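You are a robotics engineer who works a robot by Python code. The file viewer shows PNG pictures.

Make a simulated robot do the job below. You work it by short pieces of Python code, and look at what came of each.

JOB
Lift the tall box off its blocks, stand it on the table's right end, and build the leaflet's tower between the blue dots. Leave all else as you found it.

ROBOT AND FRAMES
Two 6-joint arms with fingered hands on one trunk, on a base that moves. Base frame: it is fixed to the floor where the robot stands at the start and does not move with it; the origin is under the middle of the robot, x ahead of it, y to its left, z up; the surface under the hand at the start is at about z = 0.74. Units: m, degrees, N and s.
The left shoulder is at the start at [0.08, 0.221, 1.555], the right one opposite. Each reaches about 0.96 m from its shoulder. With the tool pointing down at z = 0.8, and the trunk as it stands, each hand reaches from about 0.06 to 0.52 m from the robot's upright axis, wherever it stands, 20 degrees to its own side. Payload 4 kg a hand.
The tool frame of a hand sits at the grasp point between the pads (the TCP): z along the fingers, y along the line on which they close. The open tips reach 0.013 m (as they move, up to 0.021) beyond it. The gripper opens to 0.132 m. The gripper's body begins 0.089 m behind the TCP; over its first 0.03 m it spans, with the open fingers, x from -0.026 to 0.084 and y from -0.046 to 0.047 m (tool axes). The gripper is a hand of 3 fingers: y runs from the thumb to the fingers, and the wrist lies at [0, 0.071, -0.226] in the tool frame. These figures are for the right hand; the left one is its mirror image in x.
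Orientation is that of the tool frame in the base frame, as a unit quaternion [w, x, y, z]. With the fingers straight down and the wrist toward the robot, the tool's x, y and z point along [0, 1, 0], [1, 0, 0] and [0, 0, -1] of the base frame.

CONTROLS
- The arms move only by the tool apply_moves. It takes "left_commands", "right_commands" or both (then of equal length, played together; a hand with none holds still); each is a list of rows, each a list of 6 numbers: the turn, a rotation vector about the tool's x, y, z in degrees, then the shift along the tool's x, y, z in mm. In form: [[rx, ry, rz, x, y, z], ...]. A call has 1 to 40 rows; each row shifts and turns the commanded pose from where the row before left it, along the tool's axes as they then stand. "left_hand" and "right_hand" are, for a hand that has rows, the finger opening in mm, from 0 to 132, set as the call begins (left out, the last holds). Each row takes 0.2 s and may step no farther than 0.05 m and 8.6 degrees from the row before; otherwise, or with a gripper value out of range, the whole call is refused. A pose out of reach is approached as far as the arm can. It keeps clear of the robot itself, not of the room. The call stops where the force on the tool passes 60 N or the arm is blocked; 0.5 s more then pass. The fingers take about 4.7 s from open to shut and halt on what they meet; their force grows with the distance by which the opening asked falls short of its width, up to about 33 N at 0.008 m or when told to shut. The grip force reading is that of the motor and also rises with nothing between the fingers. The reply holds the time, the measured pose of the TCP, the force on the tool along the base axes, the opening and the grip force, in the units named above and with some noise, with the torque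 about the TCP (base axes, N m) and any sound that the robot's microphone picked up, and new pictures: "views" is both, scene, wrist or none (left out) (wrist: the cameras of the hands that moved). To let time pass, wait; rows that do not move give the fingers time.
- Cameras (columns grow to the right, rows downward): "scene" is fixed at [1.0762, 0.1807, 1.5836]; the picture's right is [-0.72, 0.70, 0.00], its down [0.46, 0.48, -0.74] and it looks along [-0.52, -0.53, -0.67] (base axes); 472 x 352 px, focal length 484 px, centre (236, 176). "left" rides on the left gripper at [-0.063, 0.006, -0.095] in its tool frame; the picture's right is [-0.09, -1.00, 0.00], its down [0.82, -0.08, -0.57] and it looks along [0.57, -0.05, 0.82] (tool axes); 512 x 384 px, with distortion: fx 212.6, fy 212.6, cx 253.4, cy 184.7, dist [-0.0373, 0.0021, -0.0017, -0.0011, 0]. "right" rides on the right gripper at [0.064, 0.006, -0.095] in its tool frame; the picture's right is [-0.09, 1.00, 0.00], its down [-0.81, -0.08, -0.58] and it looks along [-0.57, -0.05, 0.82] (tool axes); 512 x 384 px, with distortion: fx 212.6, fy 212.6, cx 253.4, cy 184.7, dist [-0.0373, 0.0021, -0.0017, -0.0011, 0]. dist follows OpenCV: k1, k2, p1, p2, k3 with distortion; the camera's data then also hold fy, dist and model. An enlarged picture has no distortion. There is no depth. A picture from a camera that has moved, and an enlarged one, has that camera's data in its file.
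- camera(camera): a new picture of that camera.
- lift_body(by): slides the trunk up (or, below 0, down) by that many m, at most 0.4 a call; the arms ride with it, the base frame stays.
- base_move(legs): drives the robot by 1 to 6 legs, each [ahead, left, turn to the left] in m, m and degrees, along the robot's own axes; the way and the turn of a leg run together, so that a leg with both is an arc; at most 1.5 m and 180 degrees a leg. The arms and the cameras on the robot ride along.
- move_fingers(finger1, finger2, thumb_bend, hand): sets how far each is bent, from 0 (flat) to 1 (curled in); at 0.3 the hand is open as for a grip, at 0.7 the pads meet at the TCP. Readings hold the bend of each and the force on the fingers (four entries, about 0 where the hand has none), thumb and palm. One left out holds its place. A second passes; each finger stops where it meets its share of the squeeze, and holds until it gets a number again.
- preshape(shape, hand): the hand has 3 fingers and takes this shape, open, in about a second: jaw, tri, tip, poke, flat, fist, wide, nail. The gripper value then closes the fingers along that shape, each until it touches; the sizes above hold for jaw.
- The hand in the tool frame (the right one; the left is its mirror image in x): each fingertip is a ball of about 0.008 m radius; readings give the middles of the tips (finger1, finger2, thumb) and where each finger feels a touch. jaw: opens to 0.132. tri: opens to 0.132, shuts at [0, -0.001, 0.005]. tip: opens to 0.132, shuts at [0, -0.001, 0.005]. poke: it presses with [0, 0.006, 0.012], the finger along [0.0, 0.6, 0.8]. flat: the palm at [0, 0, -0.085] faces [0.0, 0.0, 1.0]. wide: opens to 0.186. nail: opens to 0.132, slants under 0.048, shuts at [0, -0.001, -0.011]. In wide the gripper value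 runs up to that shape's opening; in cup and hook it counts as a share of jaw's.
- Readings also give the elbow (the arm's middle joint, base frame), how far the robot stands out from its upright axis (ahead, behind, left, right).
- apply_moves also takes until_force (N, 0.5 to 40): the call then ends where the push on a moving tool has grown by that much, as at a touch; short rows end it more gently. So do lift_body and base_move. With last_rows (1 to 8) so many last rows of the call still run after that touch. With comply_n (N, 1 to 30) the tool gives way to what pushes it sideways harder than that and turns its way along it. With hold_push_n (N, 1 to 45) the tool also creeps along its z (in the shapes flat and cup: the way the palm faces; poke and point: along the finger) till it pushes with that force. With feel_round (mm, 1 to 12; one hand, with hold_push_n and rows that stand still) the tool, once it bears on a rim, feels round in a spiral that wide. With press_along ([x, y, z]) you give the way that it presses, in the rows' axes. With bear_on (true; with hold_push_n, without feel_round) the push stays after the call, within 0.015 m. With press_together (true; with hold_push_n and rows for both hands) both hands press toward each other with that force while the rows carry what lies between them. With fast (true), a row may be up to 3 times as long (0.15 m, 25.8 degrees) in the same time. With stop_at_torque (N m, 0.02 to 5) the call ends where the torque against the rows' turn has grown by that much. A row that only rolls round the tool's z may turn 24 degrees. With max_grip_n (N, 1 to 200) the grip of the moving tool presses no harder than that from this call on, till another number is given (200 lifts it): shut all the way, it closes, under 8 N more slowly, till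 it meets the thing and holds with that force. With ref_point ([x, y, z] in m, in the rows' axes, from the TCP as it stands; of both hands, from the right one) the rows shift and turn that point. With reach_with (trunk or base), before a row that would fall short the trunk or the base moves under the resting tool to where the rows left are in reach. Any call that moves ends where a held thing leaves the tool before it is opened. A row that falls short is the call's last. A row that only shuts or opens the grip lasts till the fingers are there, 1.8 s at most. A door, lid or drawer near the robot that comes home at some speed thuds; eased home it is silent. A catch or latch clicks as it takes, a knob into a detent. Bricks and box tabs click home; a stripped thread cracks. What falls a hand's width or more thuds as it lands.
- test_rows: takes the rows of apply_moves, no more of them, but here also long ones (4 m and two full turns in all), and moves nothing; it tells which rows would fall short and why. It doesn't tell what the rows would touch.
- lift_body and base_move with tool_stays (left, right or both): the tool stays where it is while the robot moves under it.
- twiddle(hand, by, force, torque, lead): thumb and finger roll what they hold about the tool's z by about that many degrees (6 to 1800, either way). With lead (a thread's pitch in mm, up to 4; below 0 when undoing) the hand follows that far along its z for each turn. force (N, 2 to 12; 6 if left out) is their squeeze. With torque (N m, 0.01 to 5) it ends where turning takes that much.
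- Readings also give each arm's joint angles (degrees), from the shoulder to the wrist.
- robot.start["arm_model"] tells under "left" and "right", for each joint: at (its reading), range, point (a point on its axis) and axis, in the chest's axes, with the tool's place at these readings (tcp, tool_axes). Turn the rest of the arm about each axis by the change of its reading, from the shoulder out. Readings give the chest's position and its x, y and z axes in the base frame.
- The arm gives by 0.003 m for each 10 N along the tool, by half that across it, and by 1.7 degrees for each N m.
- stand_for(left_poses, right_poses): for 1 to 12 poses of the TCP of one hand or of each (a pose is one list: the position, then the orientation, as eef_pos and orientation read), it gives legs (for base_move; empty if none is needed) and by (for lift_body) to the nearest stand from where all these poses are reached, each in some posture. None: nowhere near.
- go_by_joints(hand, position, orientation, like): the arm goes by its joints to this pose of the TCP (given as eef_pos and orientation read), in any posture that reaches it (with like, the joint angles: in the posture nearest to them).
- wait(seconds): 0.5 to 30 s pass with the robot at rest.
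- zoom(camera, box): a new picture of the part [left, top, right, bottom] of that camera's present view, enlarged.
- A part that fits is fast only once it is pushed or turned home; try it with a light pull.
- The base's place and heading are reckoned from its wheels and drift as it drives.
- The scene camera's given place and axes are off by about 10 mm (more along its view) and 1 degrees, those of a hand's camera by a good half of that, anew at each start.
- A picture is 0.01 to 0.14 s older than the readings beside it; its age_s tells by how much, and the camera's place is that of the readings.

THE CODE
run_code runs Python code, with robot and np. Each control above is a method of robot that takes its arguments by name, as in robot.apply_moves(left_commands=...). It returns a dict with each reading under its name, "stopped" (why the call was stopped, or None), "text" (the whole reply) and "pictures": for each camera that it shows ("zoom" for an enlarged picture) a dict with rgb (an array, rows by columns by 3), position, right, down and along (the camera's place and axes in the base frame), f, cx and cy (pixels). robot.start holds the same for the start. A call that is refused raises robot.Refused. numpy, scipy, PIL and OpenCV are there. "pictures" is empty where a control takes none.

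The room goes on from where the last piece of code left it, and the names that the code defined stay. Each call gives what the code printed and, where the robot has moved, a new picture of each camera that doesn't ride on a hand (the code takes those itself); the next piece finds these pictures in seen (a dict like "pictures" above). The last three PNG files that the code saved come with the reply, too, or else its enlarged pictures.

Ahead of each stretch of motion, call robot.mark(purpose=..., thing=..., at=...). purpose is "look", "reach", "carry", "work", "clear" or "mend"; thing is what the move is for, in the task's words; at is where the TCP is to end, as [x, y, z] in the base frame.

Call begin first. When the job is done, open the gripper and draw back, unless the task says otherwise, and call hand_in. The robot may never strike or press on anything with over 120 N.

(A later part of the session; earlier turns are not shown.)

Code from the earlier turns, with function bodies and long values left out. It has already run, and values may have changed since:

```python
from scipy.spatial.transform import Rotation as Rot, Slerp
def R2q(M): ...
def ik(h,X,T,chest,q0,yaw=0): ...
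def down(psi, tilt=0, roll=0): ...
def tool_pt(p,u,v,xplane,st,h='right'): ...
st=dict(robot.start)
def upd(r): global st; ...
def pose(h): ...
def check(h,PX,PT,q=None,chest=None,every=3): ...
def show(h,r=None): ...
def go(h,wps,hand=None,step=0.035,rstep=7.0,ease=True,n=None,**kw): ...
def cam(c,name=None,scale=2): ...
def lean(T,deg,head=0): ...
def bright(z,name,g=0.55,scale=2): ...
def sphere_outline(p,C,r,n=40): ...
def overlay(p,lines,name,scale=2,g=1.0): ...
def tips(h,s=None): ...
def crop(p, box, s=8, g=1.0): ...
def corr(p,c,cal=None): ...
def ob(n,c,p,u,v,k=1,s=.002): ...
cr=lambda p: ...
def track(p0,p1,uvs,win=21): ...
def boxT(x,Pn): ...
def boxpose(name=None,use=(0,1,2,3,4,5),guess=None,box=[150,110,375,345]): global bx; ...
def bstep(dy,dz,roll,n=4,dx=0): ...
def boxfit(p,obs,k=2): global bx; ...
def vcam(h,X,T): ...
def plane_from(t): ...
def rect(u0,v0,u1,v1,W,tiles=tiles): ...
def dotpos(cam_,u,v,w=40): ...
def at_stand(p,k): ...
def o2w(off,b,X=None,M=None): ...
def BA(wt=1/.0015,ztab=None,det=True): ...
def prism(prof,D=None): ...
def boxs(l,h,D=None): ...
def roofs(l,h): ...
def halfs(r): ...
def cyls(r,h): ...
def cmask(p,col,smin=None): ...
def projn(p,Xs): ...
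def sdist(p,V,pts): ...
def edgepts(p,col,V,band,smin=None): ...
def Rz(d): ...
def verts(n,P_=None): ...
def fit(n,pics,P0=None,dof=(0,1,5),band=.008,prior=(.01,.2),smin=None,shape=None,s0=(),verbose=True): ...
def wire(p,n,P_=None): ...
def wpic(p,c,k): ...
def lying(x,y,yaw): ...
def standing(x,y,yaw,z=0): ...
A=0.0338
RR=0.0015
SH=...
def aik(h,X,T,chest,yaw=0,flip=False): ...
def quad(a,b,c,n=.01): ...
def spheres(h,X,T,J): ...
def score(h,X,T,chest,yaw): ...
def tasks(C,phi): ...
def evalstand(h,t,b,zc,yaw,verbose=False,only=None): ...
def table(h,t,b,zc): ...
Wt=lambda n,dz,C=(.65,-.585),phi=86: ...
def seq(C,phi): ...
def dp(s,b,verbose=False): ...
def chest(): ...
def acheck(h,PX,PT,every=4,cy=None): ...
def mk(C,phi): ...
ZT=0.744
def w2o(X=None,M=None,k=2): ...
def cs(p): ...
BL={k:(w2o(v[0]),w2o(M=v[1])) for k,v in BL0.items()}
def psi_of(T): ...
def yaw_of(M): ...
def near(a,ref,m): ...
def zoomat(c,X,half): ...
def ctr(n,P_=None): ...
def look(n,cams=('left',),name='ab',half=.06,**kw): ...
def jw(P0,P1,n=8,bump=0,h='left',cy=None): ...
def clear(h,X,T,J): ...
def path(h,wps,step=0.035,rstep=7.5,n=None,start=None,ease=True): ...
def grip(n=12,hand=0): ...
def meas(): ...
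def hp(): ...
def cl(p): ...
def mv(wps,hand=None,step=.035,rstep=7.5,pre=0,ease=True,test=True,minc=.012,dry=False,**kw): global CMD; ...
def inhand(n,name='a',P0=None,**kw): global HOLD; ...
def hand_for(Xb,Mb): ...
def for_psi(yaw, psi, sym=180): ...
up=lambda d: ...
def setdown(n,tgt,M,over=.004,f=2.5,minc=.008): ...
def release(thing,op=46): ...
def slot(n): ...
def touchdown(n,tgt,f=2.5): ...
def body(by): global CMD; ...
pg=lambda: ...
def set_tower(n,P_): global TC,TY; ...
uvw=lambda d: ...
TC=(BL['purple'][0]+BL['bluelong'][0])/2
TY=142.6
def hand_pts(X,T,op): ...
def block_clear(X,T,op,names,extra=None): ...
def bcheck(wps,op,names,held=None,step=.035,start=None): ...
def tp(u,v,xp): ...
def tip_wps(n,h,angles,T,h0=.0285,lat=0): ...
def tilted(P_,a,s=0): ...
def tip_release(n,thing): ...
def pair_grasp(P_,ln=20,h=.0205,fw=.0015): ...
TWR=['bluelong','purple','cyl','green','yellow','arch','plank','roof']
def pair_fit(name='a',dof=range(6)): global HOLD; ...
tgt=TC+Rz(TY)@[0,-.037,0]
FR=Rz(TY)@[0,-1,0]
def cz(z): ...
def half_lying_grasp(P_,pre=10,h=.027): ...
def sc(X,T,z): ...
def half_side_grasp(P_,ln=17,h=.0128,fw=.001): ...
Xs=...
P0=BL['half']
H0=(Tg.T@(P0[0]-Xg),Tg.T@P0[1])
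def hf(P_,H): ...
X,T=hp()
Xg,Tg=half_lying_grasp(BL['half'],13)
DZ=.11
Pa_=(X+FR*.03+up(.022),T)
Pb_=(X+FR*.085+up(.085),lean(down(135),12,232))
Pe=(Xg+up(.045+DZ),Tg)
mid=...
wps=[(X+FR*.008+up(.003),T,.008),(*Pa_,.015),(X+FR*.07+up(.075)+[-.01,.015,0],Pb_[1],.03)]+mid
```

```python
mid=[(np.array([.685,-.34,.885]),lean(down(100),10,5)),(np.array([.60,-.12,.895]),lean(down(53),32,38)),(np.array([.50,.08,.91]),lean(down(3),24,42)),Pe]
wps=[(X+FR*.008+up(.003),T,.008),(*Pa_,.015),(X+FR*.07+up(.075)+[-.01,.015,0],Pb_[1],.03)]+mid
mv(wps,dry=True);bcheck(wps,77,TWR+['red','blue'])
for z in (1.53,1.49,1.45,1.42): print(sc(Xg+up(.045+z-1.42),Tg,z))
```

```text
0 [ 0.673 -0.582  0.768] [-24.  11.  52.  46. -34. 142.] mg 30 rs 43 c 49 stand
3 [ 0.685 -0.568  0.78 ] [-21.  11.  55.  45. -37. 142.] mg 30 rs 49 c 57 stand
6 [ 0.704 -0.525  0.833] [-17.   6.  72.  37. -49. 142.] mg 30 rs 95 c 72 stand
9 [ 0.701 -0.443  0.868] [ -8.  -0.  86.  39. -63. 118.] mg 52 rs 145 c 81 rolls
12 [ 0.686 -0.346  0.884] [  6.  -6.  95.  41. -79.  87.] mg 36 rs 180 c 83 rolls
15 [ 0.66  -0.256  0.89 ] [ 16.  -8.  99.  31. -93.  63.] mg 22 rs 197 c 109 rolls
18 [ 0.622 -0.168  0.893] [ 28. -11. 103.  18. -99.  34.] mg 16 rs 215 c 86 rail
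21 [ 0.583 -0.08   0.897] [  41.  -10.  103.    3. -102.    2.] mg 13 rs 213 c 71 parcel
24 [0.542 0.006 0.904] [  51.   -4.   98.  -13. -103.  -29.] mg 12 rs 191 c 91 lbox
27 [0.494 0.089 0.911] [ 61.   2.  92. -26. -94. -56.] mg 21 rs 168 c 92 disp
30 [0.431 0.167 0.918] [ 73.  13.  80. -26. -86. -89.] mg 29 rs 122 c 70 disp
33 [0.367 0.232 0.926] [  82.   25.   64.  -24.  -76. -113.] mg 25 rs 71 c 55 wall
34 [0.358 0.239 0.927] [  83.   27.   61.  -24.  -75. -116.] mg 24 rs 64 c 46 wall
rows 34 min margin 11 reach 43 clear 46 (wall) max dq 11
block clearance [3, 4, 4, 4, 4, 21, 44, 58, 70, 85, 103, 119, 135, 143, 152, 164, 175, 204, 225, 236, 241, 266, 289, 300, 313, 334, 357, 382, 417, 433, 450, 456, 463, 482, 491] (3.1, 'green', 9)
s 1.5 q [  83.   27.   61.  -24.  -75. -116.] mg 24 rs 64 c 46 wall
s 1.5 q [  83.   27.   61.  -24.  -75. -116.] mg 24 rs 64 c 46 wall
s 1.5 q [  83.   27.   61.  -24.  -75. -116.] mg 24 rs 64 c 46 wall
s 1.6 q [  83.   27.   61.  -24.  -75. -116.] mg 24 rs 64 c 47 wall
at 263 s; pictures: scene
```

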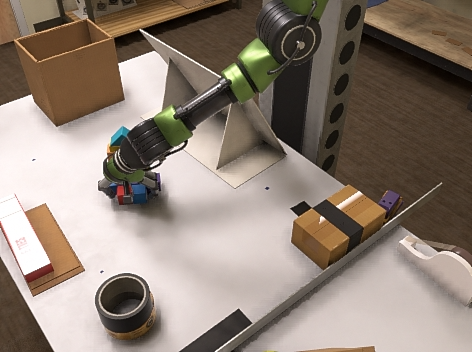

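```python
robot.mark(purpose='reach',thing='green half-round',at=Xg.tolist())
mv(wps)
MID=mid
p=zoomat('scene',TC+FR*.015+up(.09),.14);overlay(p,[],'c')
Ph=look('half',('left',),'a',half=.07,band=.012)
overlay(cam('left'),[],'b')
```

```text
rows 34 min margin 11 reach 43 clear 46 (wall) max dq 11
t 270.2 at [0.3574 0.2404 0.9247] err [-1.3  1.8 -3.8] [-0.3  0.   0.1] F [0.3, 0.5, -0.7] open 0.0766 ff [0.0, 0.0, 0.0, 0.0, 0.0, 0.0] q7 -116.7 chest z 1.5295 None
half pos [0.3664 0.2368 0.7609] yaw 48.8 d [-1.1  5.6 -3.4] dims [] inl 134/154 rms 0.21
at 270 s; pictures: scene, c.png, a.png, b.png
```

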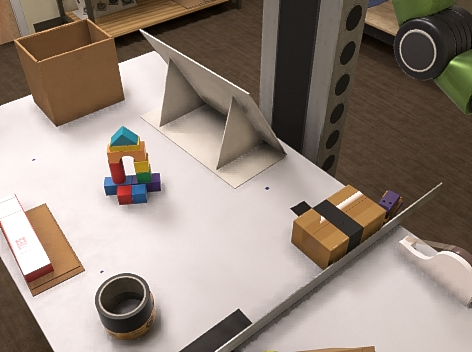

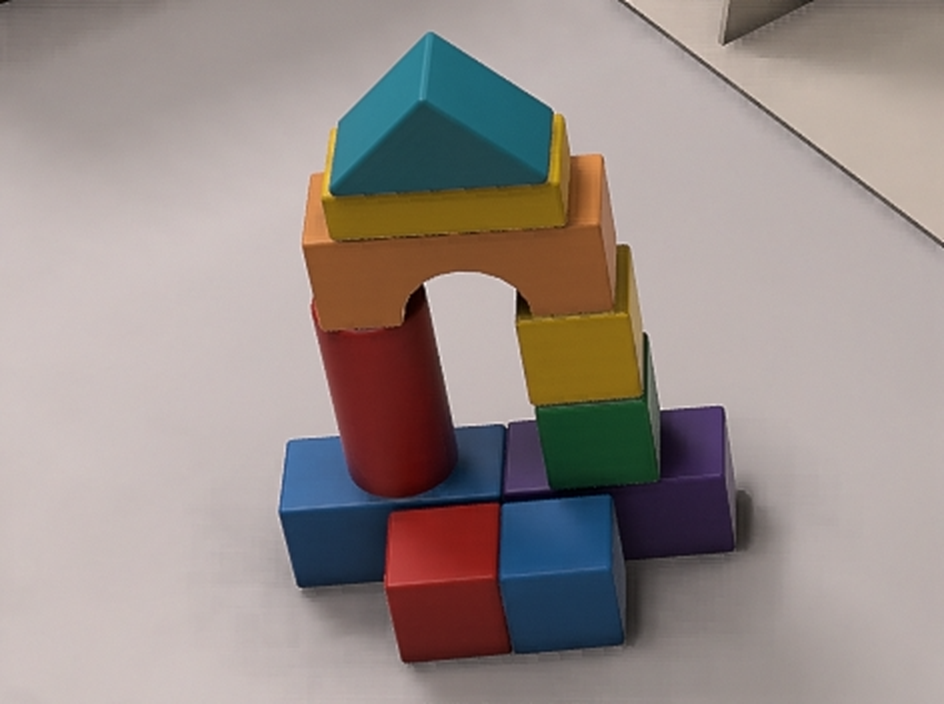

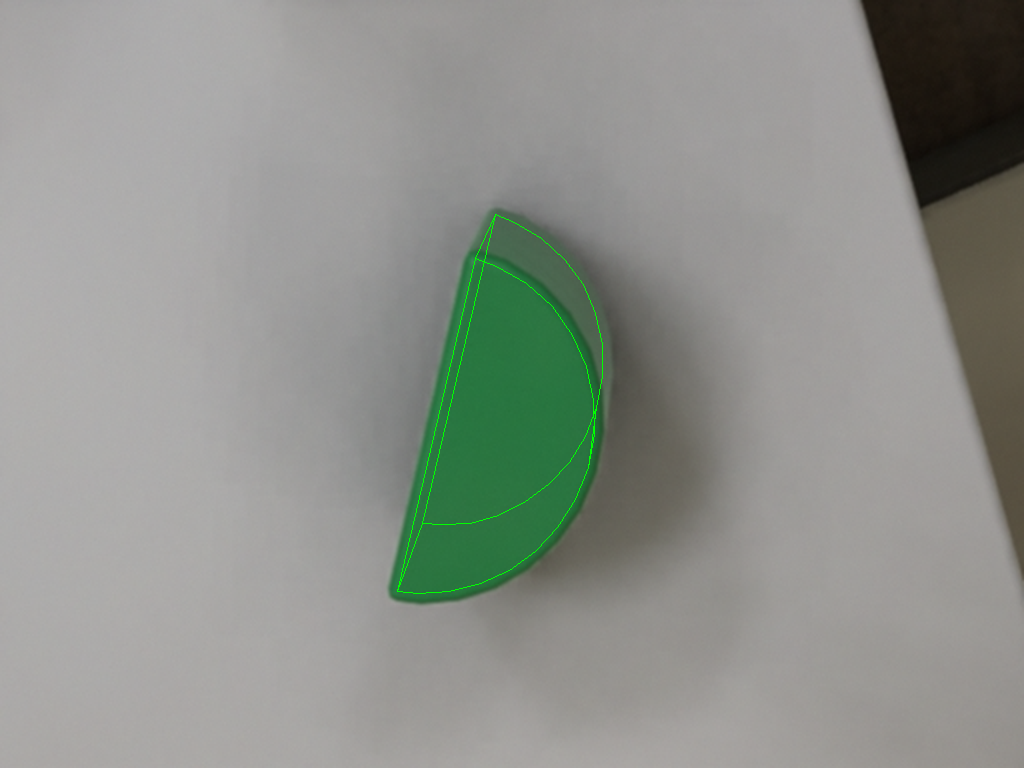

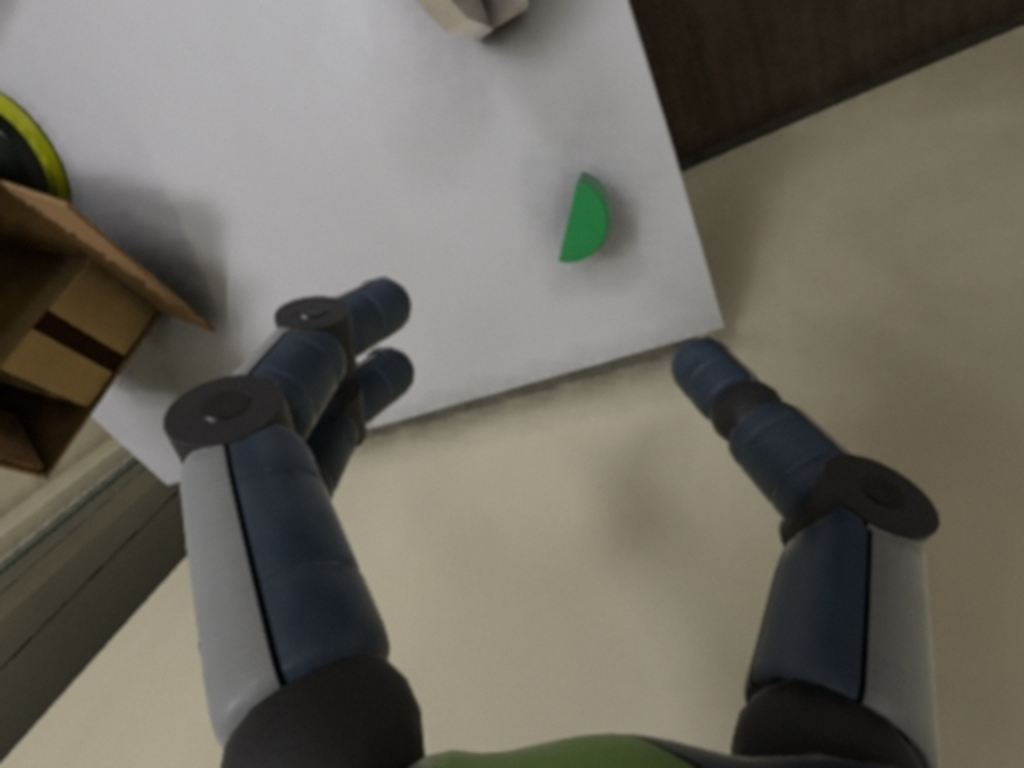

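```python
BL['half']=Ph
Xg,Tg=half_lying_grasp(BL['half'],13);print(sc(Xg,Tg,1.42))
body(-.11)
Ph=look('half',('left',),'a',half=.06,band=.006)
p=zoomat('left',ctr('half',Ph),.06);Pz=fit('half',[p],Ph,dof=(0,1,2,5),band=.005)
```

```text
s 1.4 q [  83.   30.   48.  -25.  -65. -115.] mg 24 rs 35 c 41 wall
body -0.10940000000000016 err [-1.6  0.1 -0.8] None
half pos [0.3662 0.2362 0.7609] yaw 47.9 d [-0.1 -0.4 -0.9] dims [] inl 169/181 rms 0.29
half pos [0.3669 0.2371 0.7587] yaw 48.9 d [ 0.5  0.7 -2.2  1. ] dims [] inl 177/182 rms 0.16
at 272 s; pictures: scene, a.png
```

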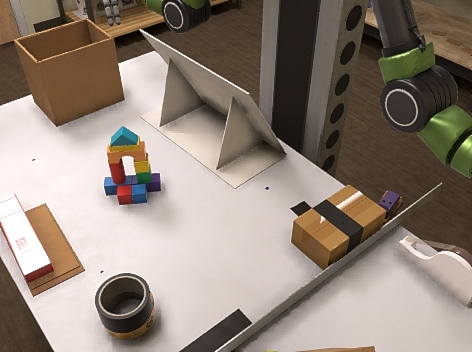

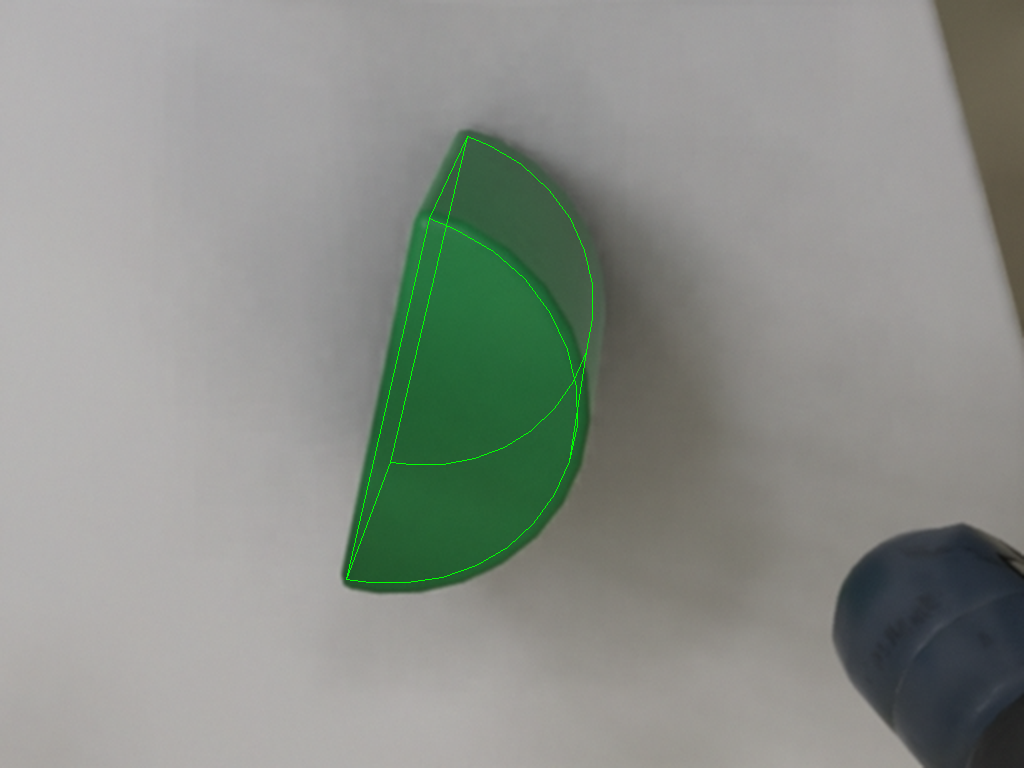

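```python
BL['half']=(np.r_[Pz[0][:2],ZT+A/2-.001],Pz[1])
Xg,Tg=half_lying_grasp(BL['half'],10,h=.026)
robot.mark(purpose='reach',thing='green half-round',at=Xg.tolist())
mv([(Xg+up(.024),Tg),(Xg,Tg)],step=.011,hand=42)
grip(6)
X,T=hp();HOLD=(T.T@(BL['half'][0]-X),T.T@BL['half'][1])
inhand('half','a',band=.005);print(st['left_touch'])
```

```text
rows 6 min margin 24 reach 40 clear 43 (wall) max dq 3
t 274.5 at [0.3574 0.2454 0.7716] err [-0.1  0.1 -1. ] [ 0.  -0.1  0.2] F [-0.1, -0.6, -0.4] open 0.0406 ff [0.1, 0.0, 0.0, 0.0, 0.0, 0.0] q7 -113.7 chest z 1.42 None
t 276.1 open 0.0204 ff [3.1, 3.1, 0.0, 0.0, 6.0, 0.0] tips [[-0.0119, 0.0195, 0.0055], [0.0118, 0.0168, 0.0048], [-0.0004, -0.0202, 0.0043]] F [-0.2, 0.1, -0.3] None
half pos [0.3651 0.2377 0.7608] yaw 49.5 d [-1.9  0.5  0.8 -0.3 -0.6  0.6] dims [] inl 186/206 rms 0.25
 hold [-0.7  8.8 12.5] tilt in world [-37.2 -43.5   0. ]
[[-0.0122, 0.0109, 0.004], [0.0109, 0.011, 0.0047], [-0.0009, -0.0126, 0.0049]]
at 276 s; pictures: scene, a.png
```

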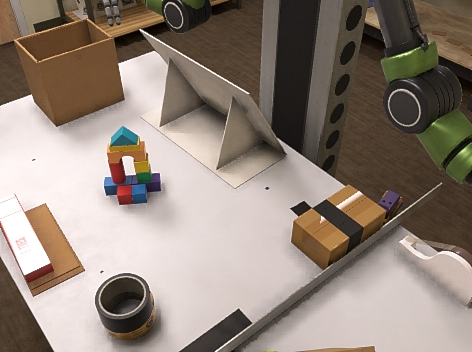

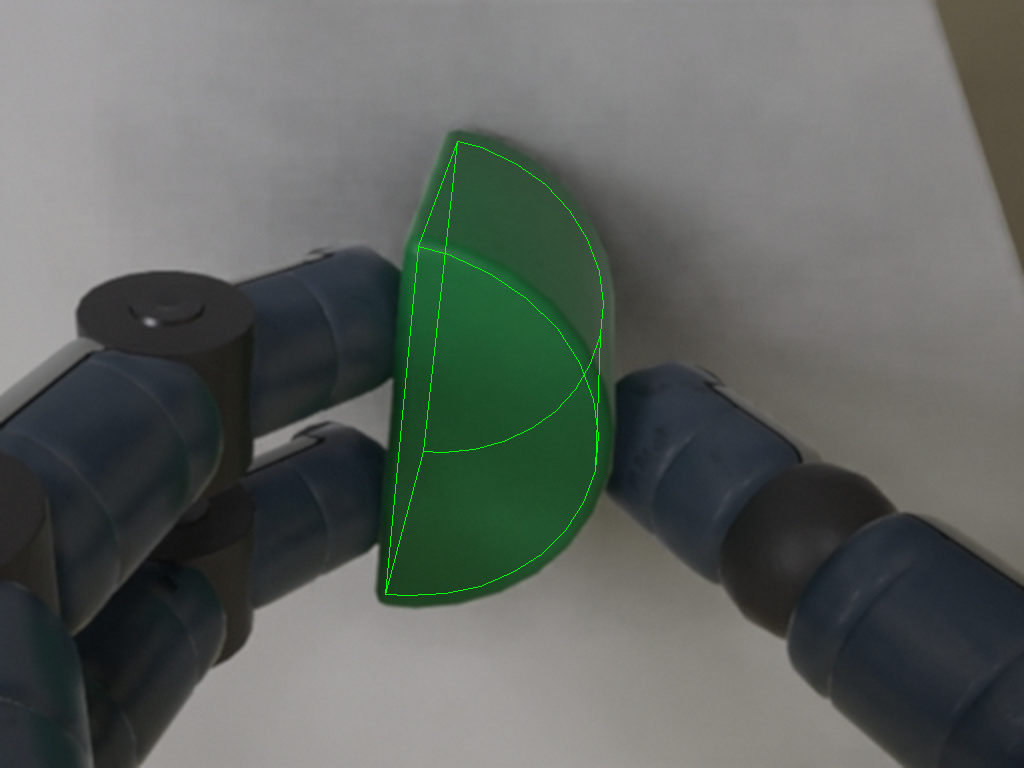

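```python
Pt=tilted(lying(.595,-.37,182),47);Xt,Tt=hand_for(*Pt);print(sc(Xt,Tt,1.53),sc(*half_side_grasp(standing(.595,-.353,182)),1.53))
robot.mark(purpose='carry',thing='green half-round',at=Xt.tolist())
X,T=hp();mv([(X+up(.025),T)],step=.01)
H1=HOLD;inhand('half','a',band=.005);assert np.linalg.norm(H1[0]-HOLD[0])<.003
body(.11)
X,T=hp();low=verts('half',Pt)[:,2].min()-RR-ZT;print('low',low)
wps=[(np.array([.49,.085,.905]),lean(down(3),24,42)),(np.array([.595,-.12,.89]),lean(down(53),28,36)),(np.array([.61,-.27,.835]),lean(down(88),3,270)),(Xt+up(.018),Tt,.02)]
mv(wps,dry=True);bcheck(wps,22,TWR+['red','blue'],'half')
hpnt,hr=hand_pts(Xt,Tt,21);print('hand lowest mm',((hpnt[:,2]-hr).min()-ZT)*1000,(hpnt[:,2]-hr).argmin());hpnt,hr=hand_pts(Xt,Tt,30);print(((hpnt[:,2]-hr).min()-ZT)*1000)
```

```text
s 1.4 q [  28.    9.   40.   64. -100.   43.] mg 15 rs 21 c 57 parcel s 2.0 q [  7. -16.  81.  35. -29. 156.] mg 16 rs 127 c 73 parcel
rows 5 min margin 25 reach 41 clear 43 (wall) max dq 2
t 277.5 at [0.3574 0.2454 0.7966] err [-1.1 -0.4 -0.6] [ 0.1 -0.1  0.2] F [0.0, -1.5, 0.2] open 0.02 ff [3.3, 2.9, 0.0, 0.1, 6.2, 0.1] q7 -116.4 chest z 1.42 None
half pos [0.3651 0.2378 0.7855] yaw 49.7 d [ 0.   0.1 -0.3  0.5 -0.6  0.3] dims [] inl 188/189 rms 0.18
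 hold [-0.6  8.7 12.8] tilt in world [-37.  -43.7   0. ]
body 0.11010000000000009 err [-0.4 -1.1 -1.7] None
low 0.0006200280925225954
0 [0.357 0.245 0.907] [  82.   27.   58.  -27.  -70. -116.] mg 25 rs 56 c 43 wall
3 [0.402 0.199 0.906] [ 77.  18.  72. -27. -78. -99.] mg 30 rs 95 c 68 disp
6 [0.462 0.126 0.906] [ 67.   6.  87. -27. -89. -70.] mg 26 rs 148 c 61 disp
9 [0.516 0.044 0.904] [  56.   -2.   95.  -20. -100.  -41.] mg 15 rs 181 c 97 lbox
12 [ 0.568 -0.044  0.898] [  45.   -6.   99.   -4. -107.  -11.] mg 8 rs 198 c 76 parcel
15 [ 0.597 -0.13   0.888] [  35.  -11.  102.   13. -103.   20.] mg 12 rs 211 c 73 rail
18 [ 0.606 -0.206  0.864] [  26.   -8.   95.   26. -104.   47.] mg 11 rs 182 c 81 rail
21 [ 0.61  -0.272  0.834] [ 22.  -5.  85.  40. -98.  66.] mg 17 rs 140 c 94 parcel
24 [ 0.604 -0.324  0.808] [  25.   -1.   69.   56. -100.   59.] mg 15 rs 87 c 87 parcel
27 [ 0.594 -0.357  0.789] [  27.    5.   49.   65. -102.   48.] mg 13 rs 37 c 71 parcel
rows 27 min margin 8 reach 37 clear 43 (wall) max dq 11
block clearance [489, 481, 464, 453, 445, 439, 425, 394, 367, 343, 320, 304, 289, 269, 248, 240, 234, 221, 213, 199, 182, 167, 160, 155, 151, 143, 130, 124] (124.4, 'roof', 53)
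hand lowest mm 2.565555264318231 12
0.7048057950950204
at 279 s; pictures: scene, a.png
```

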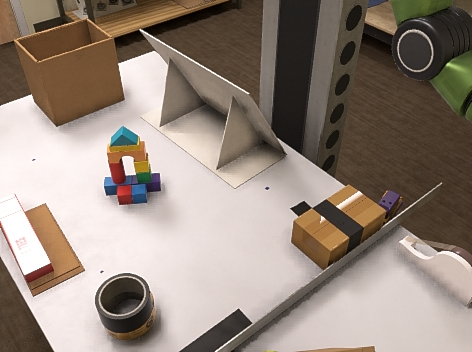

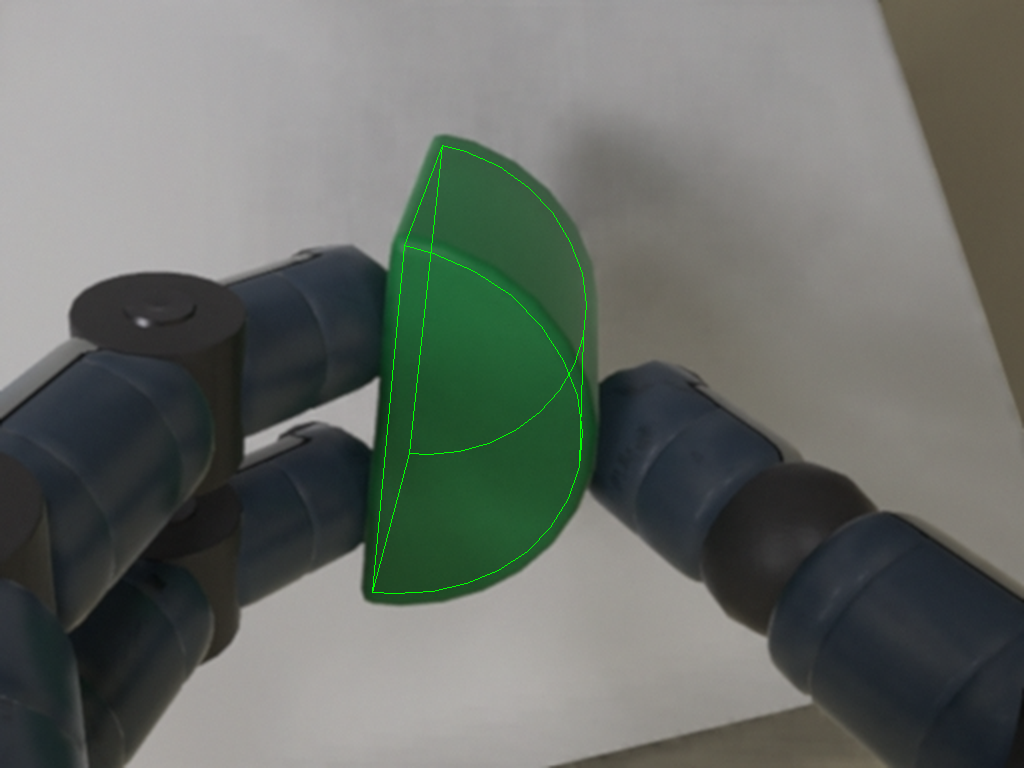

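```python
Pt=tilted(lying(.595,-.37,180),43);Xt,Tt=hand_for(*Pt);print(sc(Xt,Tt,1.53))
for op in (21,30):
    hpnt,hr=hand_pts(Xt,Tt,op);print('hand lowest mm',((hpnt[:,2]-hr).min()-ZT)*1000)
robot.mark(purpose='carry',thing='green half-round',at=Xt.tolist())
wps=[(np.array([.49,.085,.905]),lean(down(3),26,42)),(np.array([.595,-.12,.89]),lean(down(53),29,36)),(np.array([.61,-.27,.835]),lean(down(86),1,270)),(Xt+up(.018),Tt,.02)]
mv(wps)
inhand('half','a',band=.005)
print('edge heights',np.sort(verts('half')[:,2])[:3]-RR-ZT,'x axis',BL['half'][1][:,0],'tilt',np.degrees(np.arcsin(BL['half'][1][2,2])))
p=zoomat('scene',ctr('half'),.07);overlay(p,wire(p,'half',BL['half']),'b')
```

```text
s 2.0 q [ 26.   6.  47.  62. -99.  46.] mg 16 rs 33 c 71 parcel
hand lowest mm 5.138361461286434
hand lowest mm 2.6415605547117638
rows 27 min margin 10 reach 50 clear 43 (wall) max dq 11
t 285.7 at [ 0.5927 -0.359   0.7903] err [-2.8 -0.7  1. ] [0.1 0.1 0.1] F [0.3, 0.0, 0.0] open 0.0194 ff [3.4, 3.0, 0.0, 0.1, 6.1, 0.0] q7 49.4 chest z 1.5296 None
half pos [ 0.5934 -0.359   0.7747] yaw -180.0 d [-0.2 -0.2 -0.1  0.  -0.  -0. ] dims [] inl 158/193 rms 0.20
 hold [-0.4  8.6 13. ] tilt in world [41.9  0.  -0. ]
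edge heights [0.019 0.019 0.021] x axis [-1.     -0.0004 -0.    ] tilt 42.937184828070485
at 286 s; pictures: scene, a.png, b.png
```

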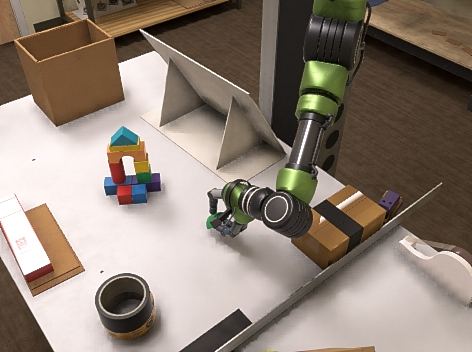

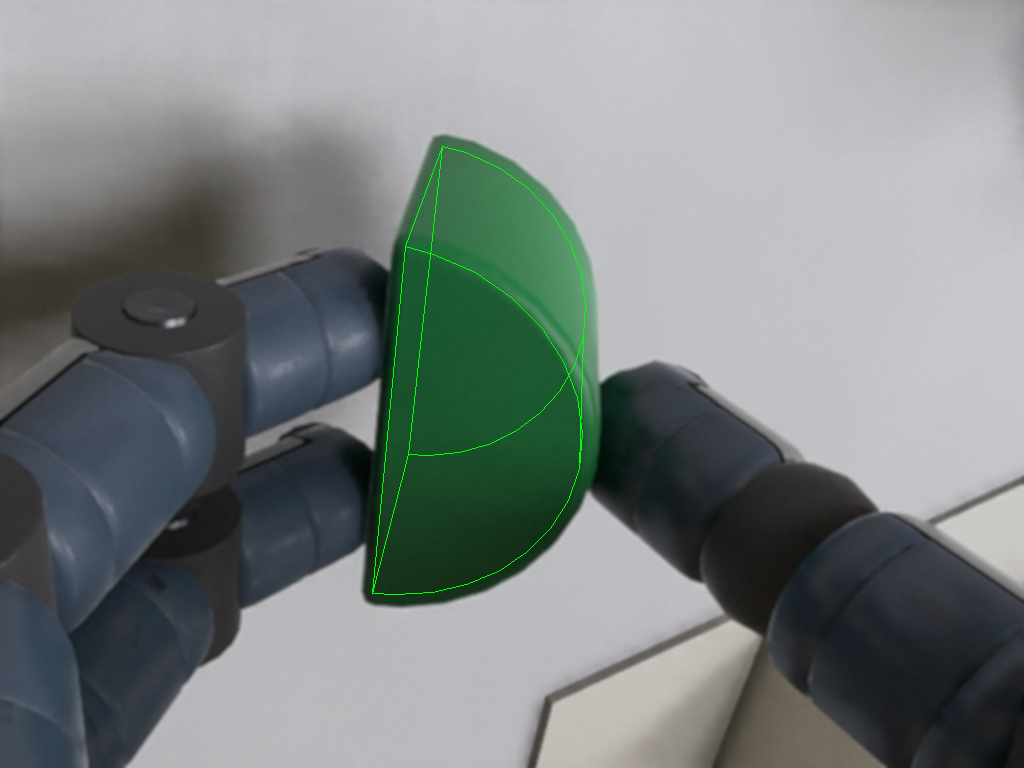

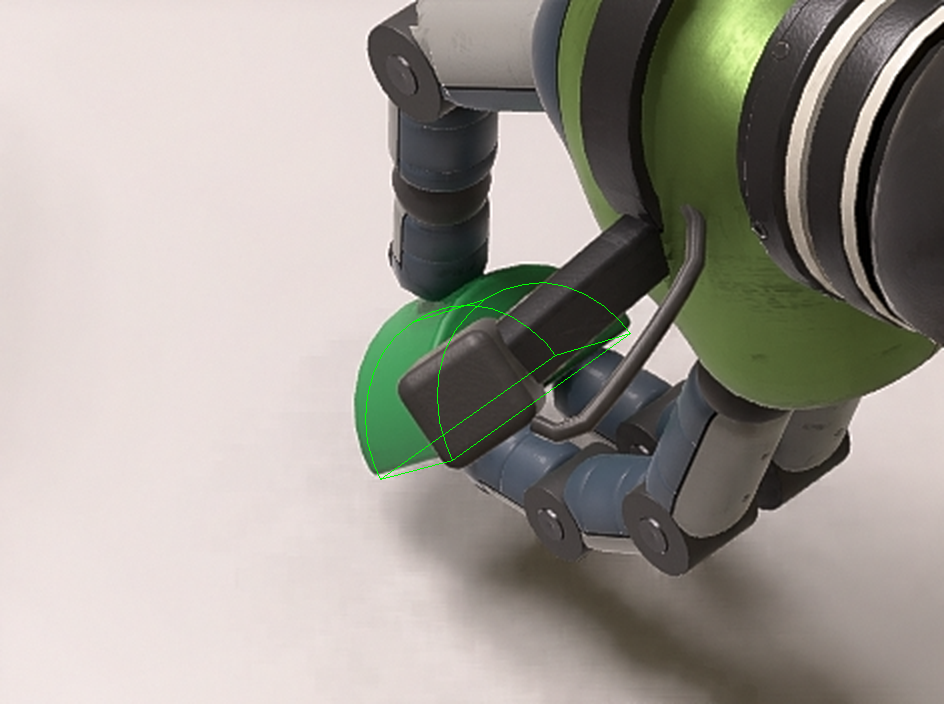

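```python
tip_release('half','green half-round')
print(BL['half'])
Ph=look('half',('left',),'a',half=.06,band=.012)
p=zoomat('scene',ctr('half'),.07);overlay(p,wire(p,'half',Ph),'b')
```

```text
rows 5 min margin 14 reach 37 clear 72 (parcel) max dq 2
t 287.0 at [ 0.5927 -0.359   0.7743] err [ 1.9 -1.2 -0.1] [0.1 0.  0.1] F [-0.1, 0.6, -0.6] open 0.0194 ff [3.4, 2.9, 0.0, 0.1, 6.1, 0.0] q7 45.7 chest z 1.5296 None
t 288.5 at [ 0.5927 -0.359   0.7703] err [ 0.9 -0.5  4. ] [ 0.1 -0.1  0. ] F [0.3, -0.3, -0.2] open 0.0196 ff [3.7, 2.7, 0.0, 0.0, 6.2, 0.0] q7 44.8 chest z 1.5295 stopped in row 5 (left hand): the force on the tool changed by as much as was asked; the commanded pose now lies on the row's line, as far along as the tool got
edge z mm -1.0358259390155222
t 289.8 open 0.0283 [0.1, 0.1, 0.1, 0.1, 0.1, 0.0] None
rows 4 min margin 13 reach 34 clear 68 (parcel) max dq 2
t 291.0 at [ 0.5929 -0.342   0.7823] err [ 0.9 -1.2 -1.4] [-0.  -0.   0.1] F [0.4, 0.5, -0.2] open 0.0576 ff [0.0, 0.1, 0.0, 0.1, 0.1, 0.1] q7 46.2 chest z 1.5296 None
(array([ 0.5936, -0.3536,  0.744 ]), array([[-1.    ,  0.0004,  0.    ],
       [-0.0004, -1.    ,  0.    ],
       [ 0.    ,  0.    ,  1.    ]]))
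half pos [ 0.5934 -0.3574  0.744 ] yaw -179.1 d [-0.2 -3.8  0.9] dims [] inl 195/198 rms 0.32
at 291 s; pictures: scene, a.png, b.png
```

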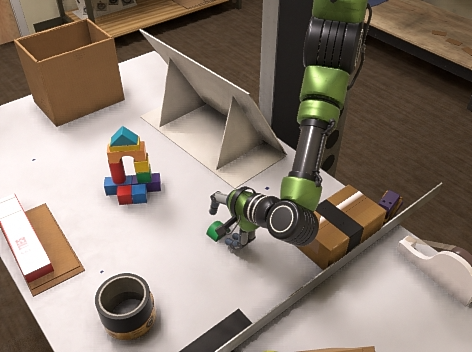

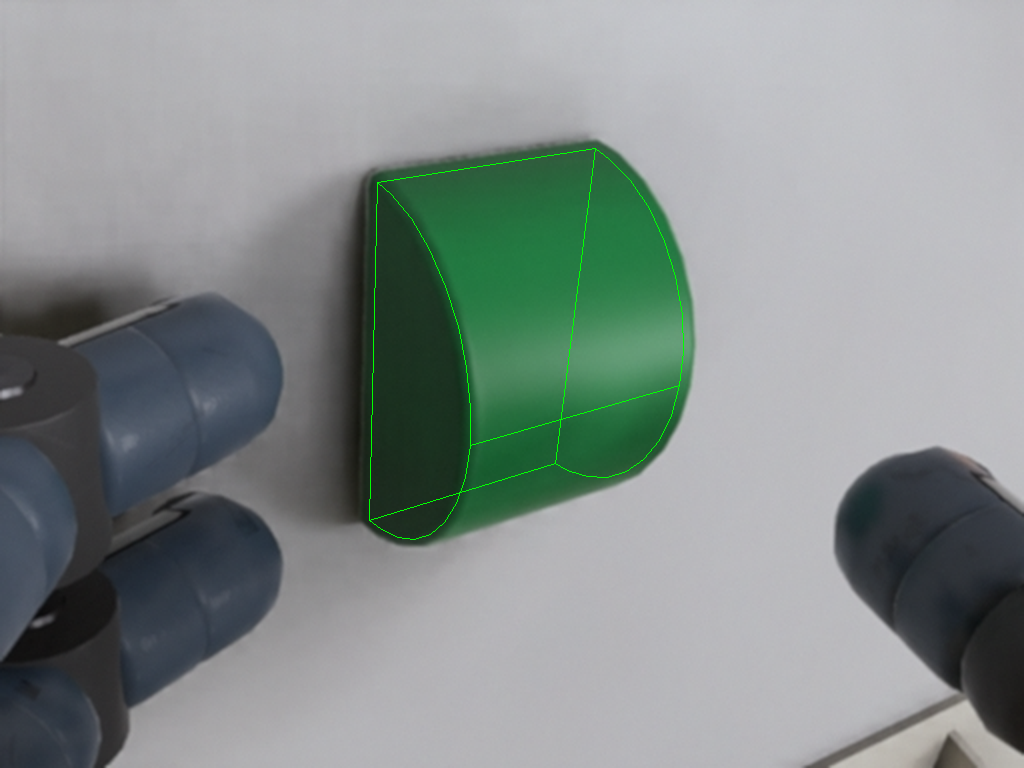

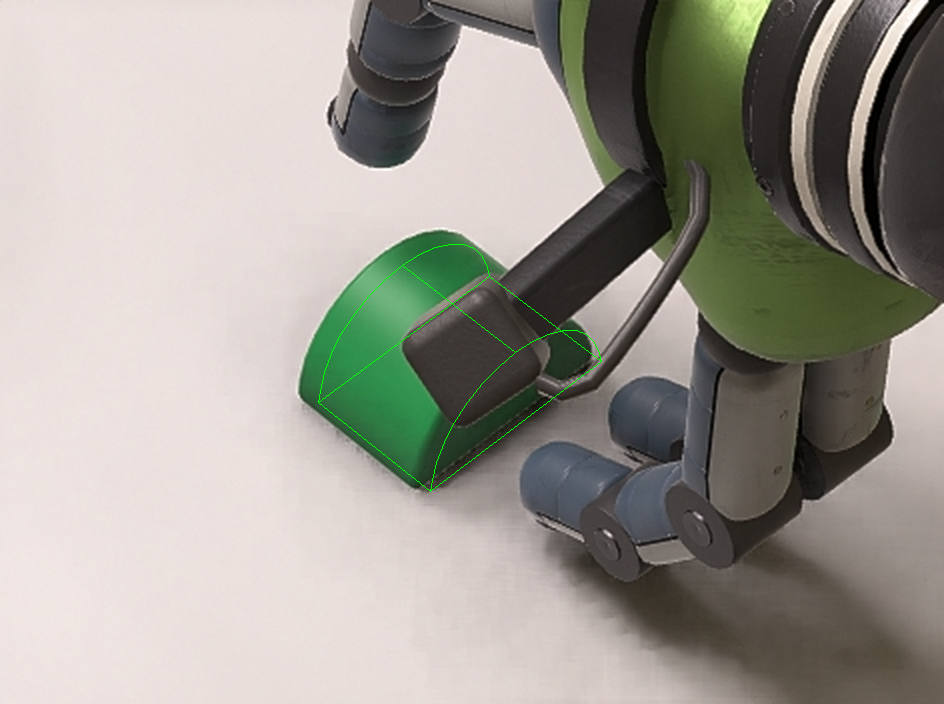

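```python
BL['half']=Ph
Xg,Tg=half_side_grasp(Ph,16,h=.0125,fw=.0012);X,T=hp();S_=Slerp([0,1],Rot.from_matrix([T,Tg]))
wps=[(X+[0,-.002,.014],S_(.2).as_matrix(),.01),(Xg+up(.03),S_(.8).as_matrix(),.01),(Xg+up(.02),Tg,.01)]
bcheck(wps,58,['half']);bcheck(wps,58,TWR+['red','blue'])
robot.mark(purpose='reach',thing='green half-round',at=Xg.tolist())
mv(wps,hand=61)
Ph=look('half',('left',),'a',half=.06,band=.008)
p=zoomat('left',ctr('half',Ph),.06);Pz=fit('half',[p],Ph,dof=(0,1,2,5),band=.005)
Ps=look('half',('scene',),'b',half=.06,band=.008)
```

```text
block clearance [18, 18, 17, 15, 12, 11, 14, 13, 10, 7, 10, 13, 15, 16, 15, 15] (7.4, 'half', 0)
block clearance [129, 130, 132, 134, 136, 132, 129, 126, 123, 123, 123, 119, 114, 110, 107, 106] (105.8, 'roof', 12)
rows 15 min margin 10 reach 41 clear 65 (parcel) max dq 14
t 294.5 at [ 0.5934 -0.3548  0.7813] err [ 2.1 -1.1  0.8] [-0.1 -0.  -0.1] F [-0.2, 0.6, 0.3] open 0.0605 ff [0.0, 0.0, 0.1, 0.0, 0.1, 0.0] q7 161.0 chest z 1.5296 None
half pos [ 0.5946 -0.3583  0.744 ] yaw -179.0 d [ 1.2 -0.9  0.1] dims [] inl 128/201 rms 0.30
half pos [ 0.5946 -0.36    0.7415] yaw -179.4 d [ 0.  -1.7 -2.5 -0.4] dims [] inl 201/202 rms 0.12
half pos [ 0.5945 -0.3609  0.744 ] yaw -179.7 d [ 1.1 -3.5 -0.7] dims [] inl 74/110 rms 0.28
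at 294 s; pictures: scene, a.png, b.png
```

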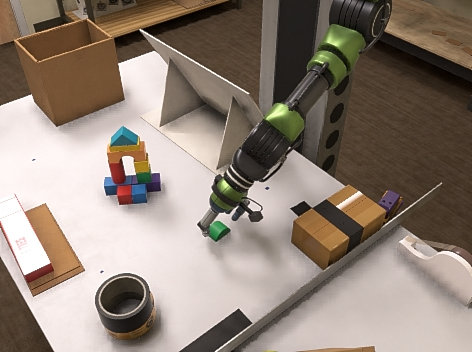

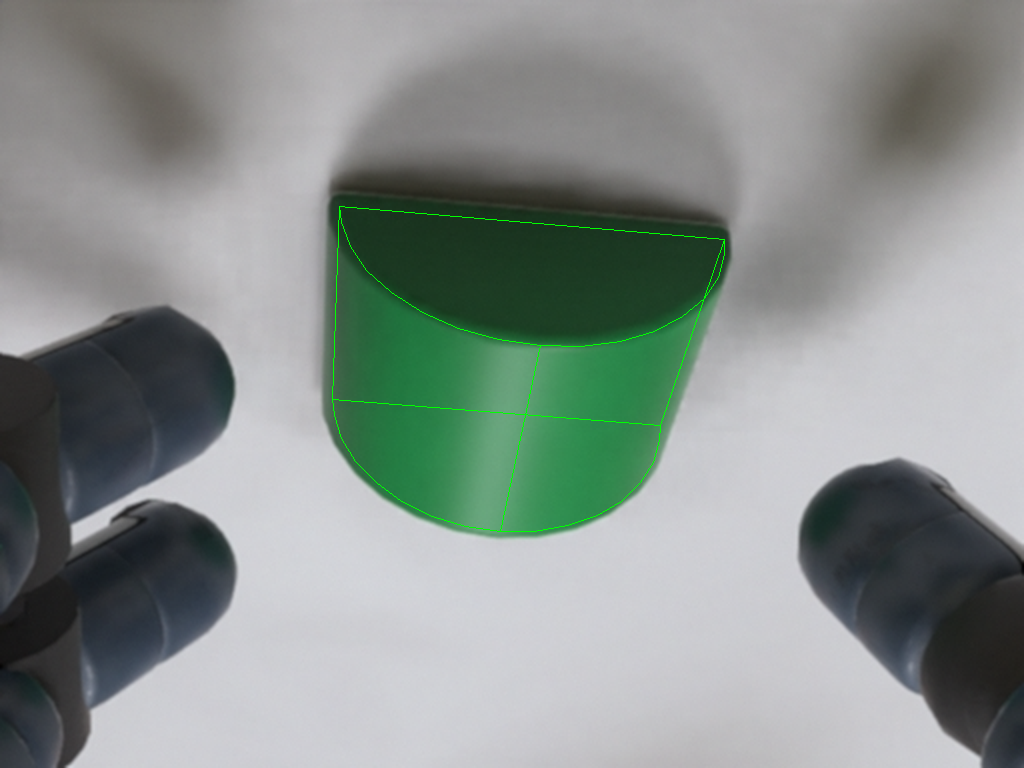

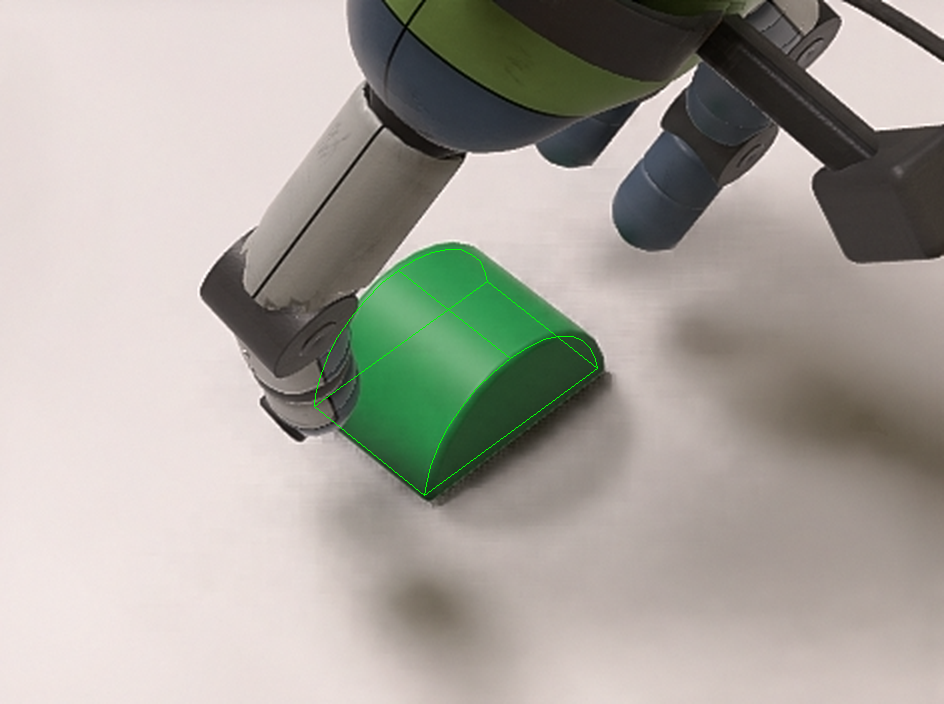

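```python
S0=SH['half'].copy()
def hshape(r):
    S=S0.copy();k=(r-RR)/(.024-RR);S[:,0]*=k;S[:,2]=RR+(S[:,2]-RR)*(r-2*RR)/(.024-2*RR);return S
p=zoomat('left',ctr('half',Ph),.06);Pq=fit('half',[p],Ph,dof=(0,1,5),band=.005,shape=hshape,s0=(.024,))
BL['half']=(np.r_[(Pq[0][:2]+Ph[0][:2])/2,ZT],Pq[1])
Xg,Tg=half_side_grasp(BL['half'],16,h=.0123,fw=.0012)
robot.mark(purpose='reach',thing='green half-round',at=Xg.tolist())
mv([(Xg+up(.012),Tg),(Xg,Tg)],step=.006,minc=0)
p=zoomat('scene',ctr('half'),.06);overlay(p,[],'b')
p=zoomat('left',ctr('half'),.06);overlay(p,[],'a')
```

```text
half pos [ 0.5943 -0.3581  0.744 ] yaw -179.5 d [-0.3  0.2 -0.5] dims [0.0234] inl 201/202 rms 0.18
rows 6 min margin 10 reach 128 clear 75 (parcel) max dq 1
t 295.9 at [ 0.5944 -0.3556  0.7611] err [ 1.2 -1.1  0.8] [-0.1  0.   0.3] F [0.4, -0.1, -0.1] open 0.0605 ff [0.0, 0.0, 0.0, 0.0, 0.0, 0.1] q7 158.0 chest z 1.5296 None
at 296 s; pictures: scene, b.png, a.png
```

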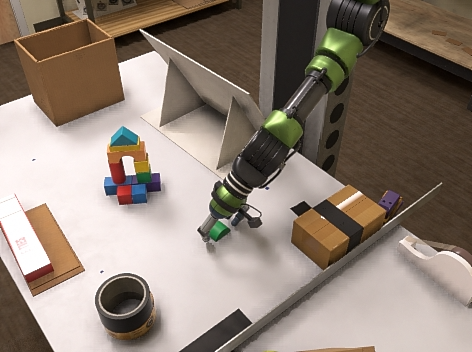

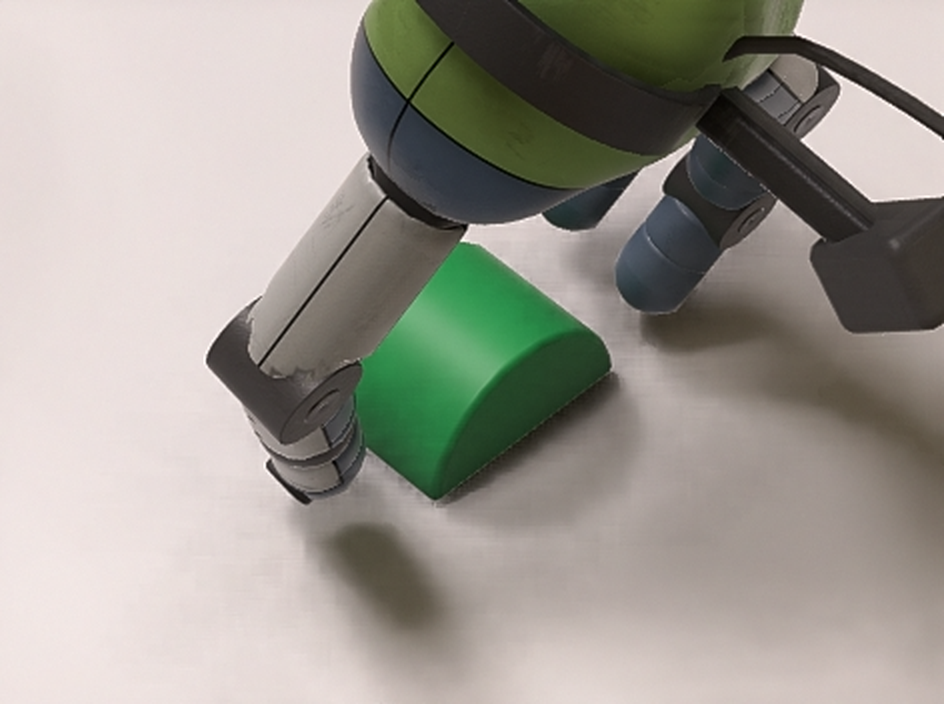

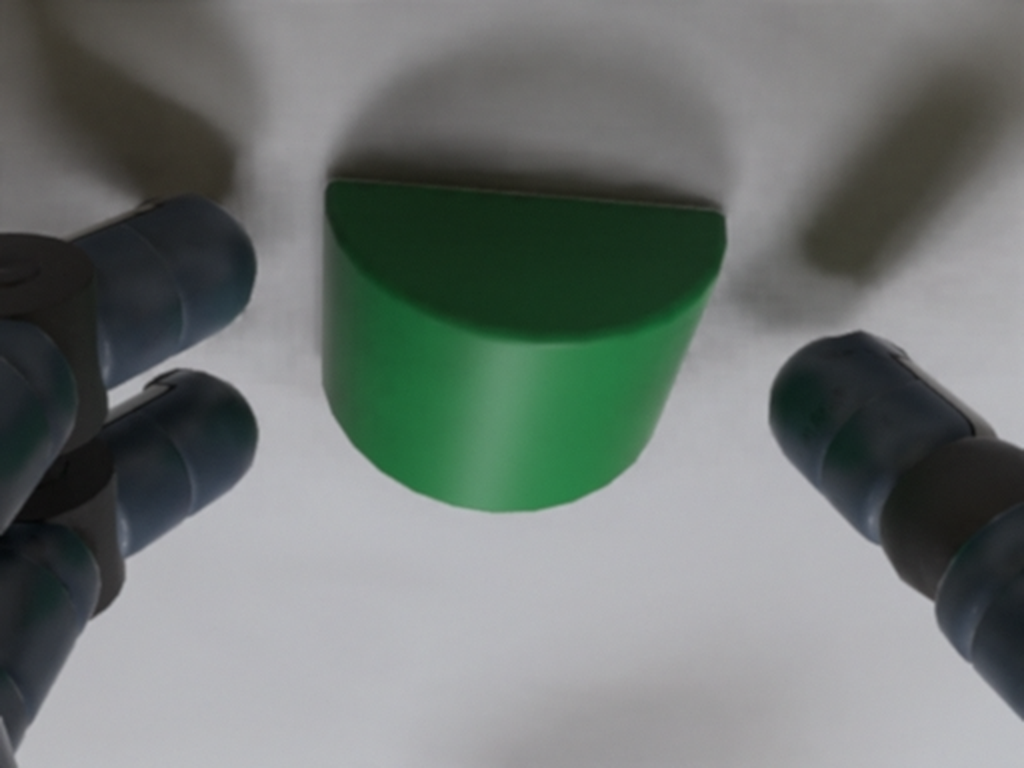

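```python
SH['half']=hshape(.0235)
grip(5)
X,T=hp();HOLD=(T.T@(BL['half'][0]-X),T.T@BL['half'][1]);inhand('half','a',band=.005);H1=HOLD;print(st['left_touch'])
assert st['left_opening']>.034
tgt=TC+Rz(TY)@[.001,-.039,A];Xs,Ts=hand_for(tgt,Rz(TY))
robot.mark(purpose='carry',thing='green half-round',at=Xs.tolist())
mv([(X+up(.008),T)],step=.004,minc=0)
inhand('half','b',band=.005);print((HOLD[0]-H1[0])*1000,st['left_fingertips'])
```

```text
t 298.6 open 0.0335 ff [1.8, 2.1, 0.0, 0.0, 3.5, 0.1] tips [[-0.012, 0.0265, 0.005], [0.0114, 0.0216, 0.0049], [-0.0002, -0.0254, 0.0037]] F [-0.3, -0.7, 2.8] None
half pos [ 0.5955 -0.3584  0.7413] yaw -179.6 d [ 0.9 -0.4 -2.7  0.8 -0.5 -0.1] dims [] inl 145/210 rms 0.18
 hold [-2.8 -1.  19.8] tilt in world [ 0.8 -0.5  0. ]
[[-0.0122, 0.0206, 0.0082], [0.0092, 0.0193, 0.0108], [-0.0008, -0.019, 0.008]]
Traceback (most recent call last):
  File "code121", line 4, in <module>
    assert st['left_opening']>.034
           ^^^^^^^^^^^^^^^^^^^^^^^
AssertionError
at 299 s; pictures: scene, a.png
```

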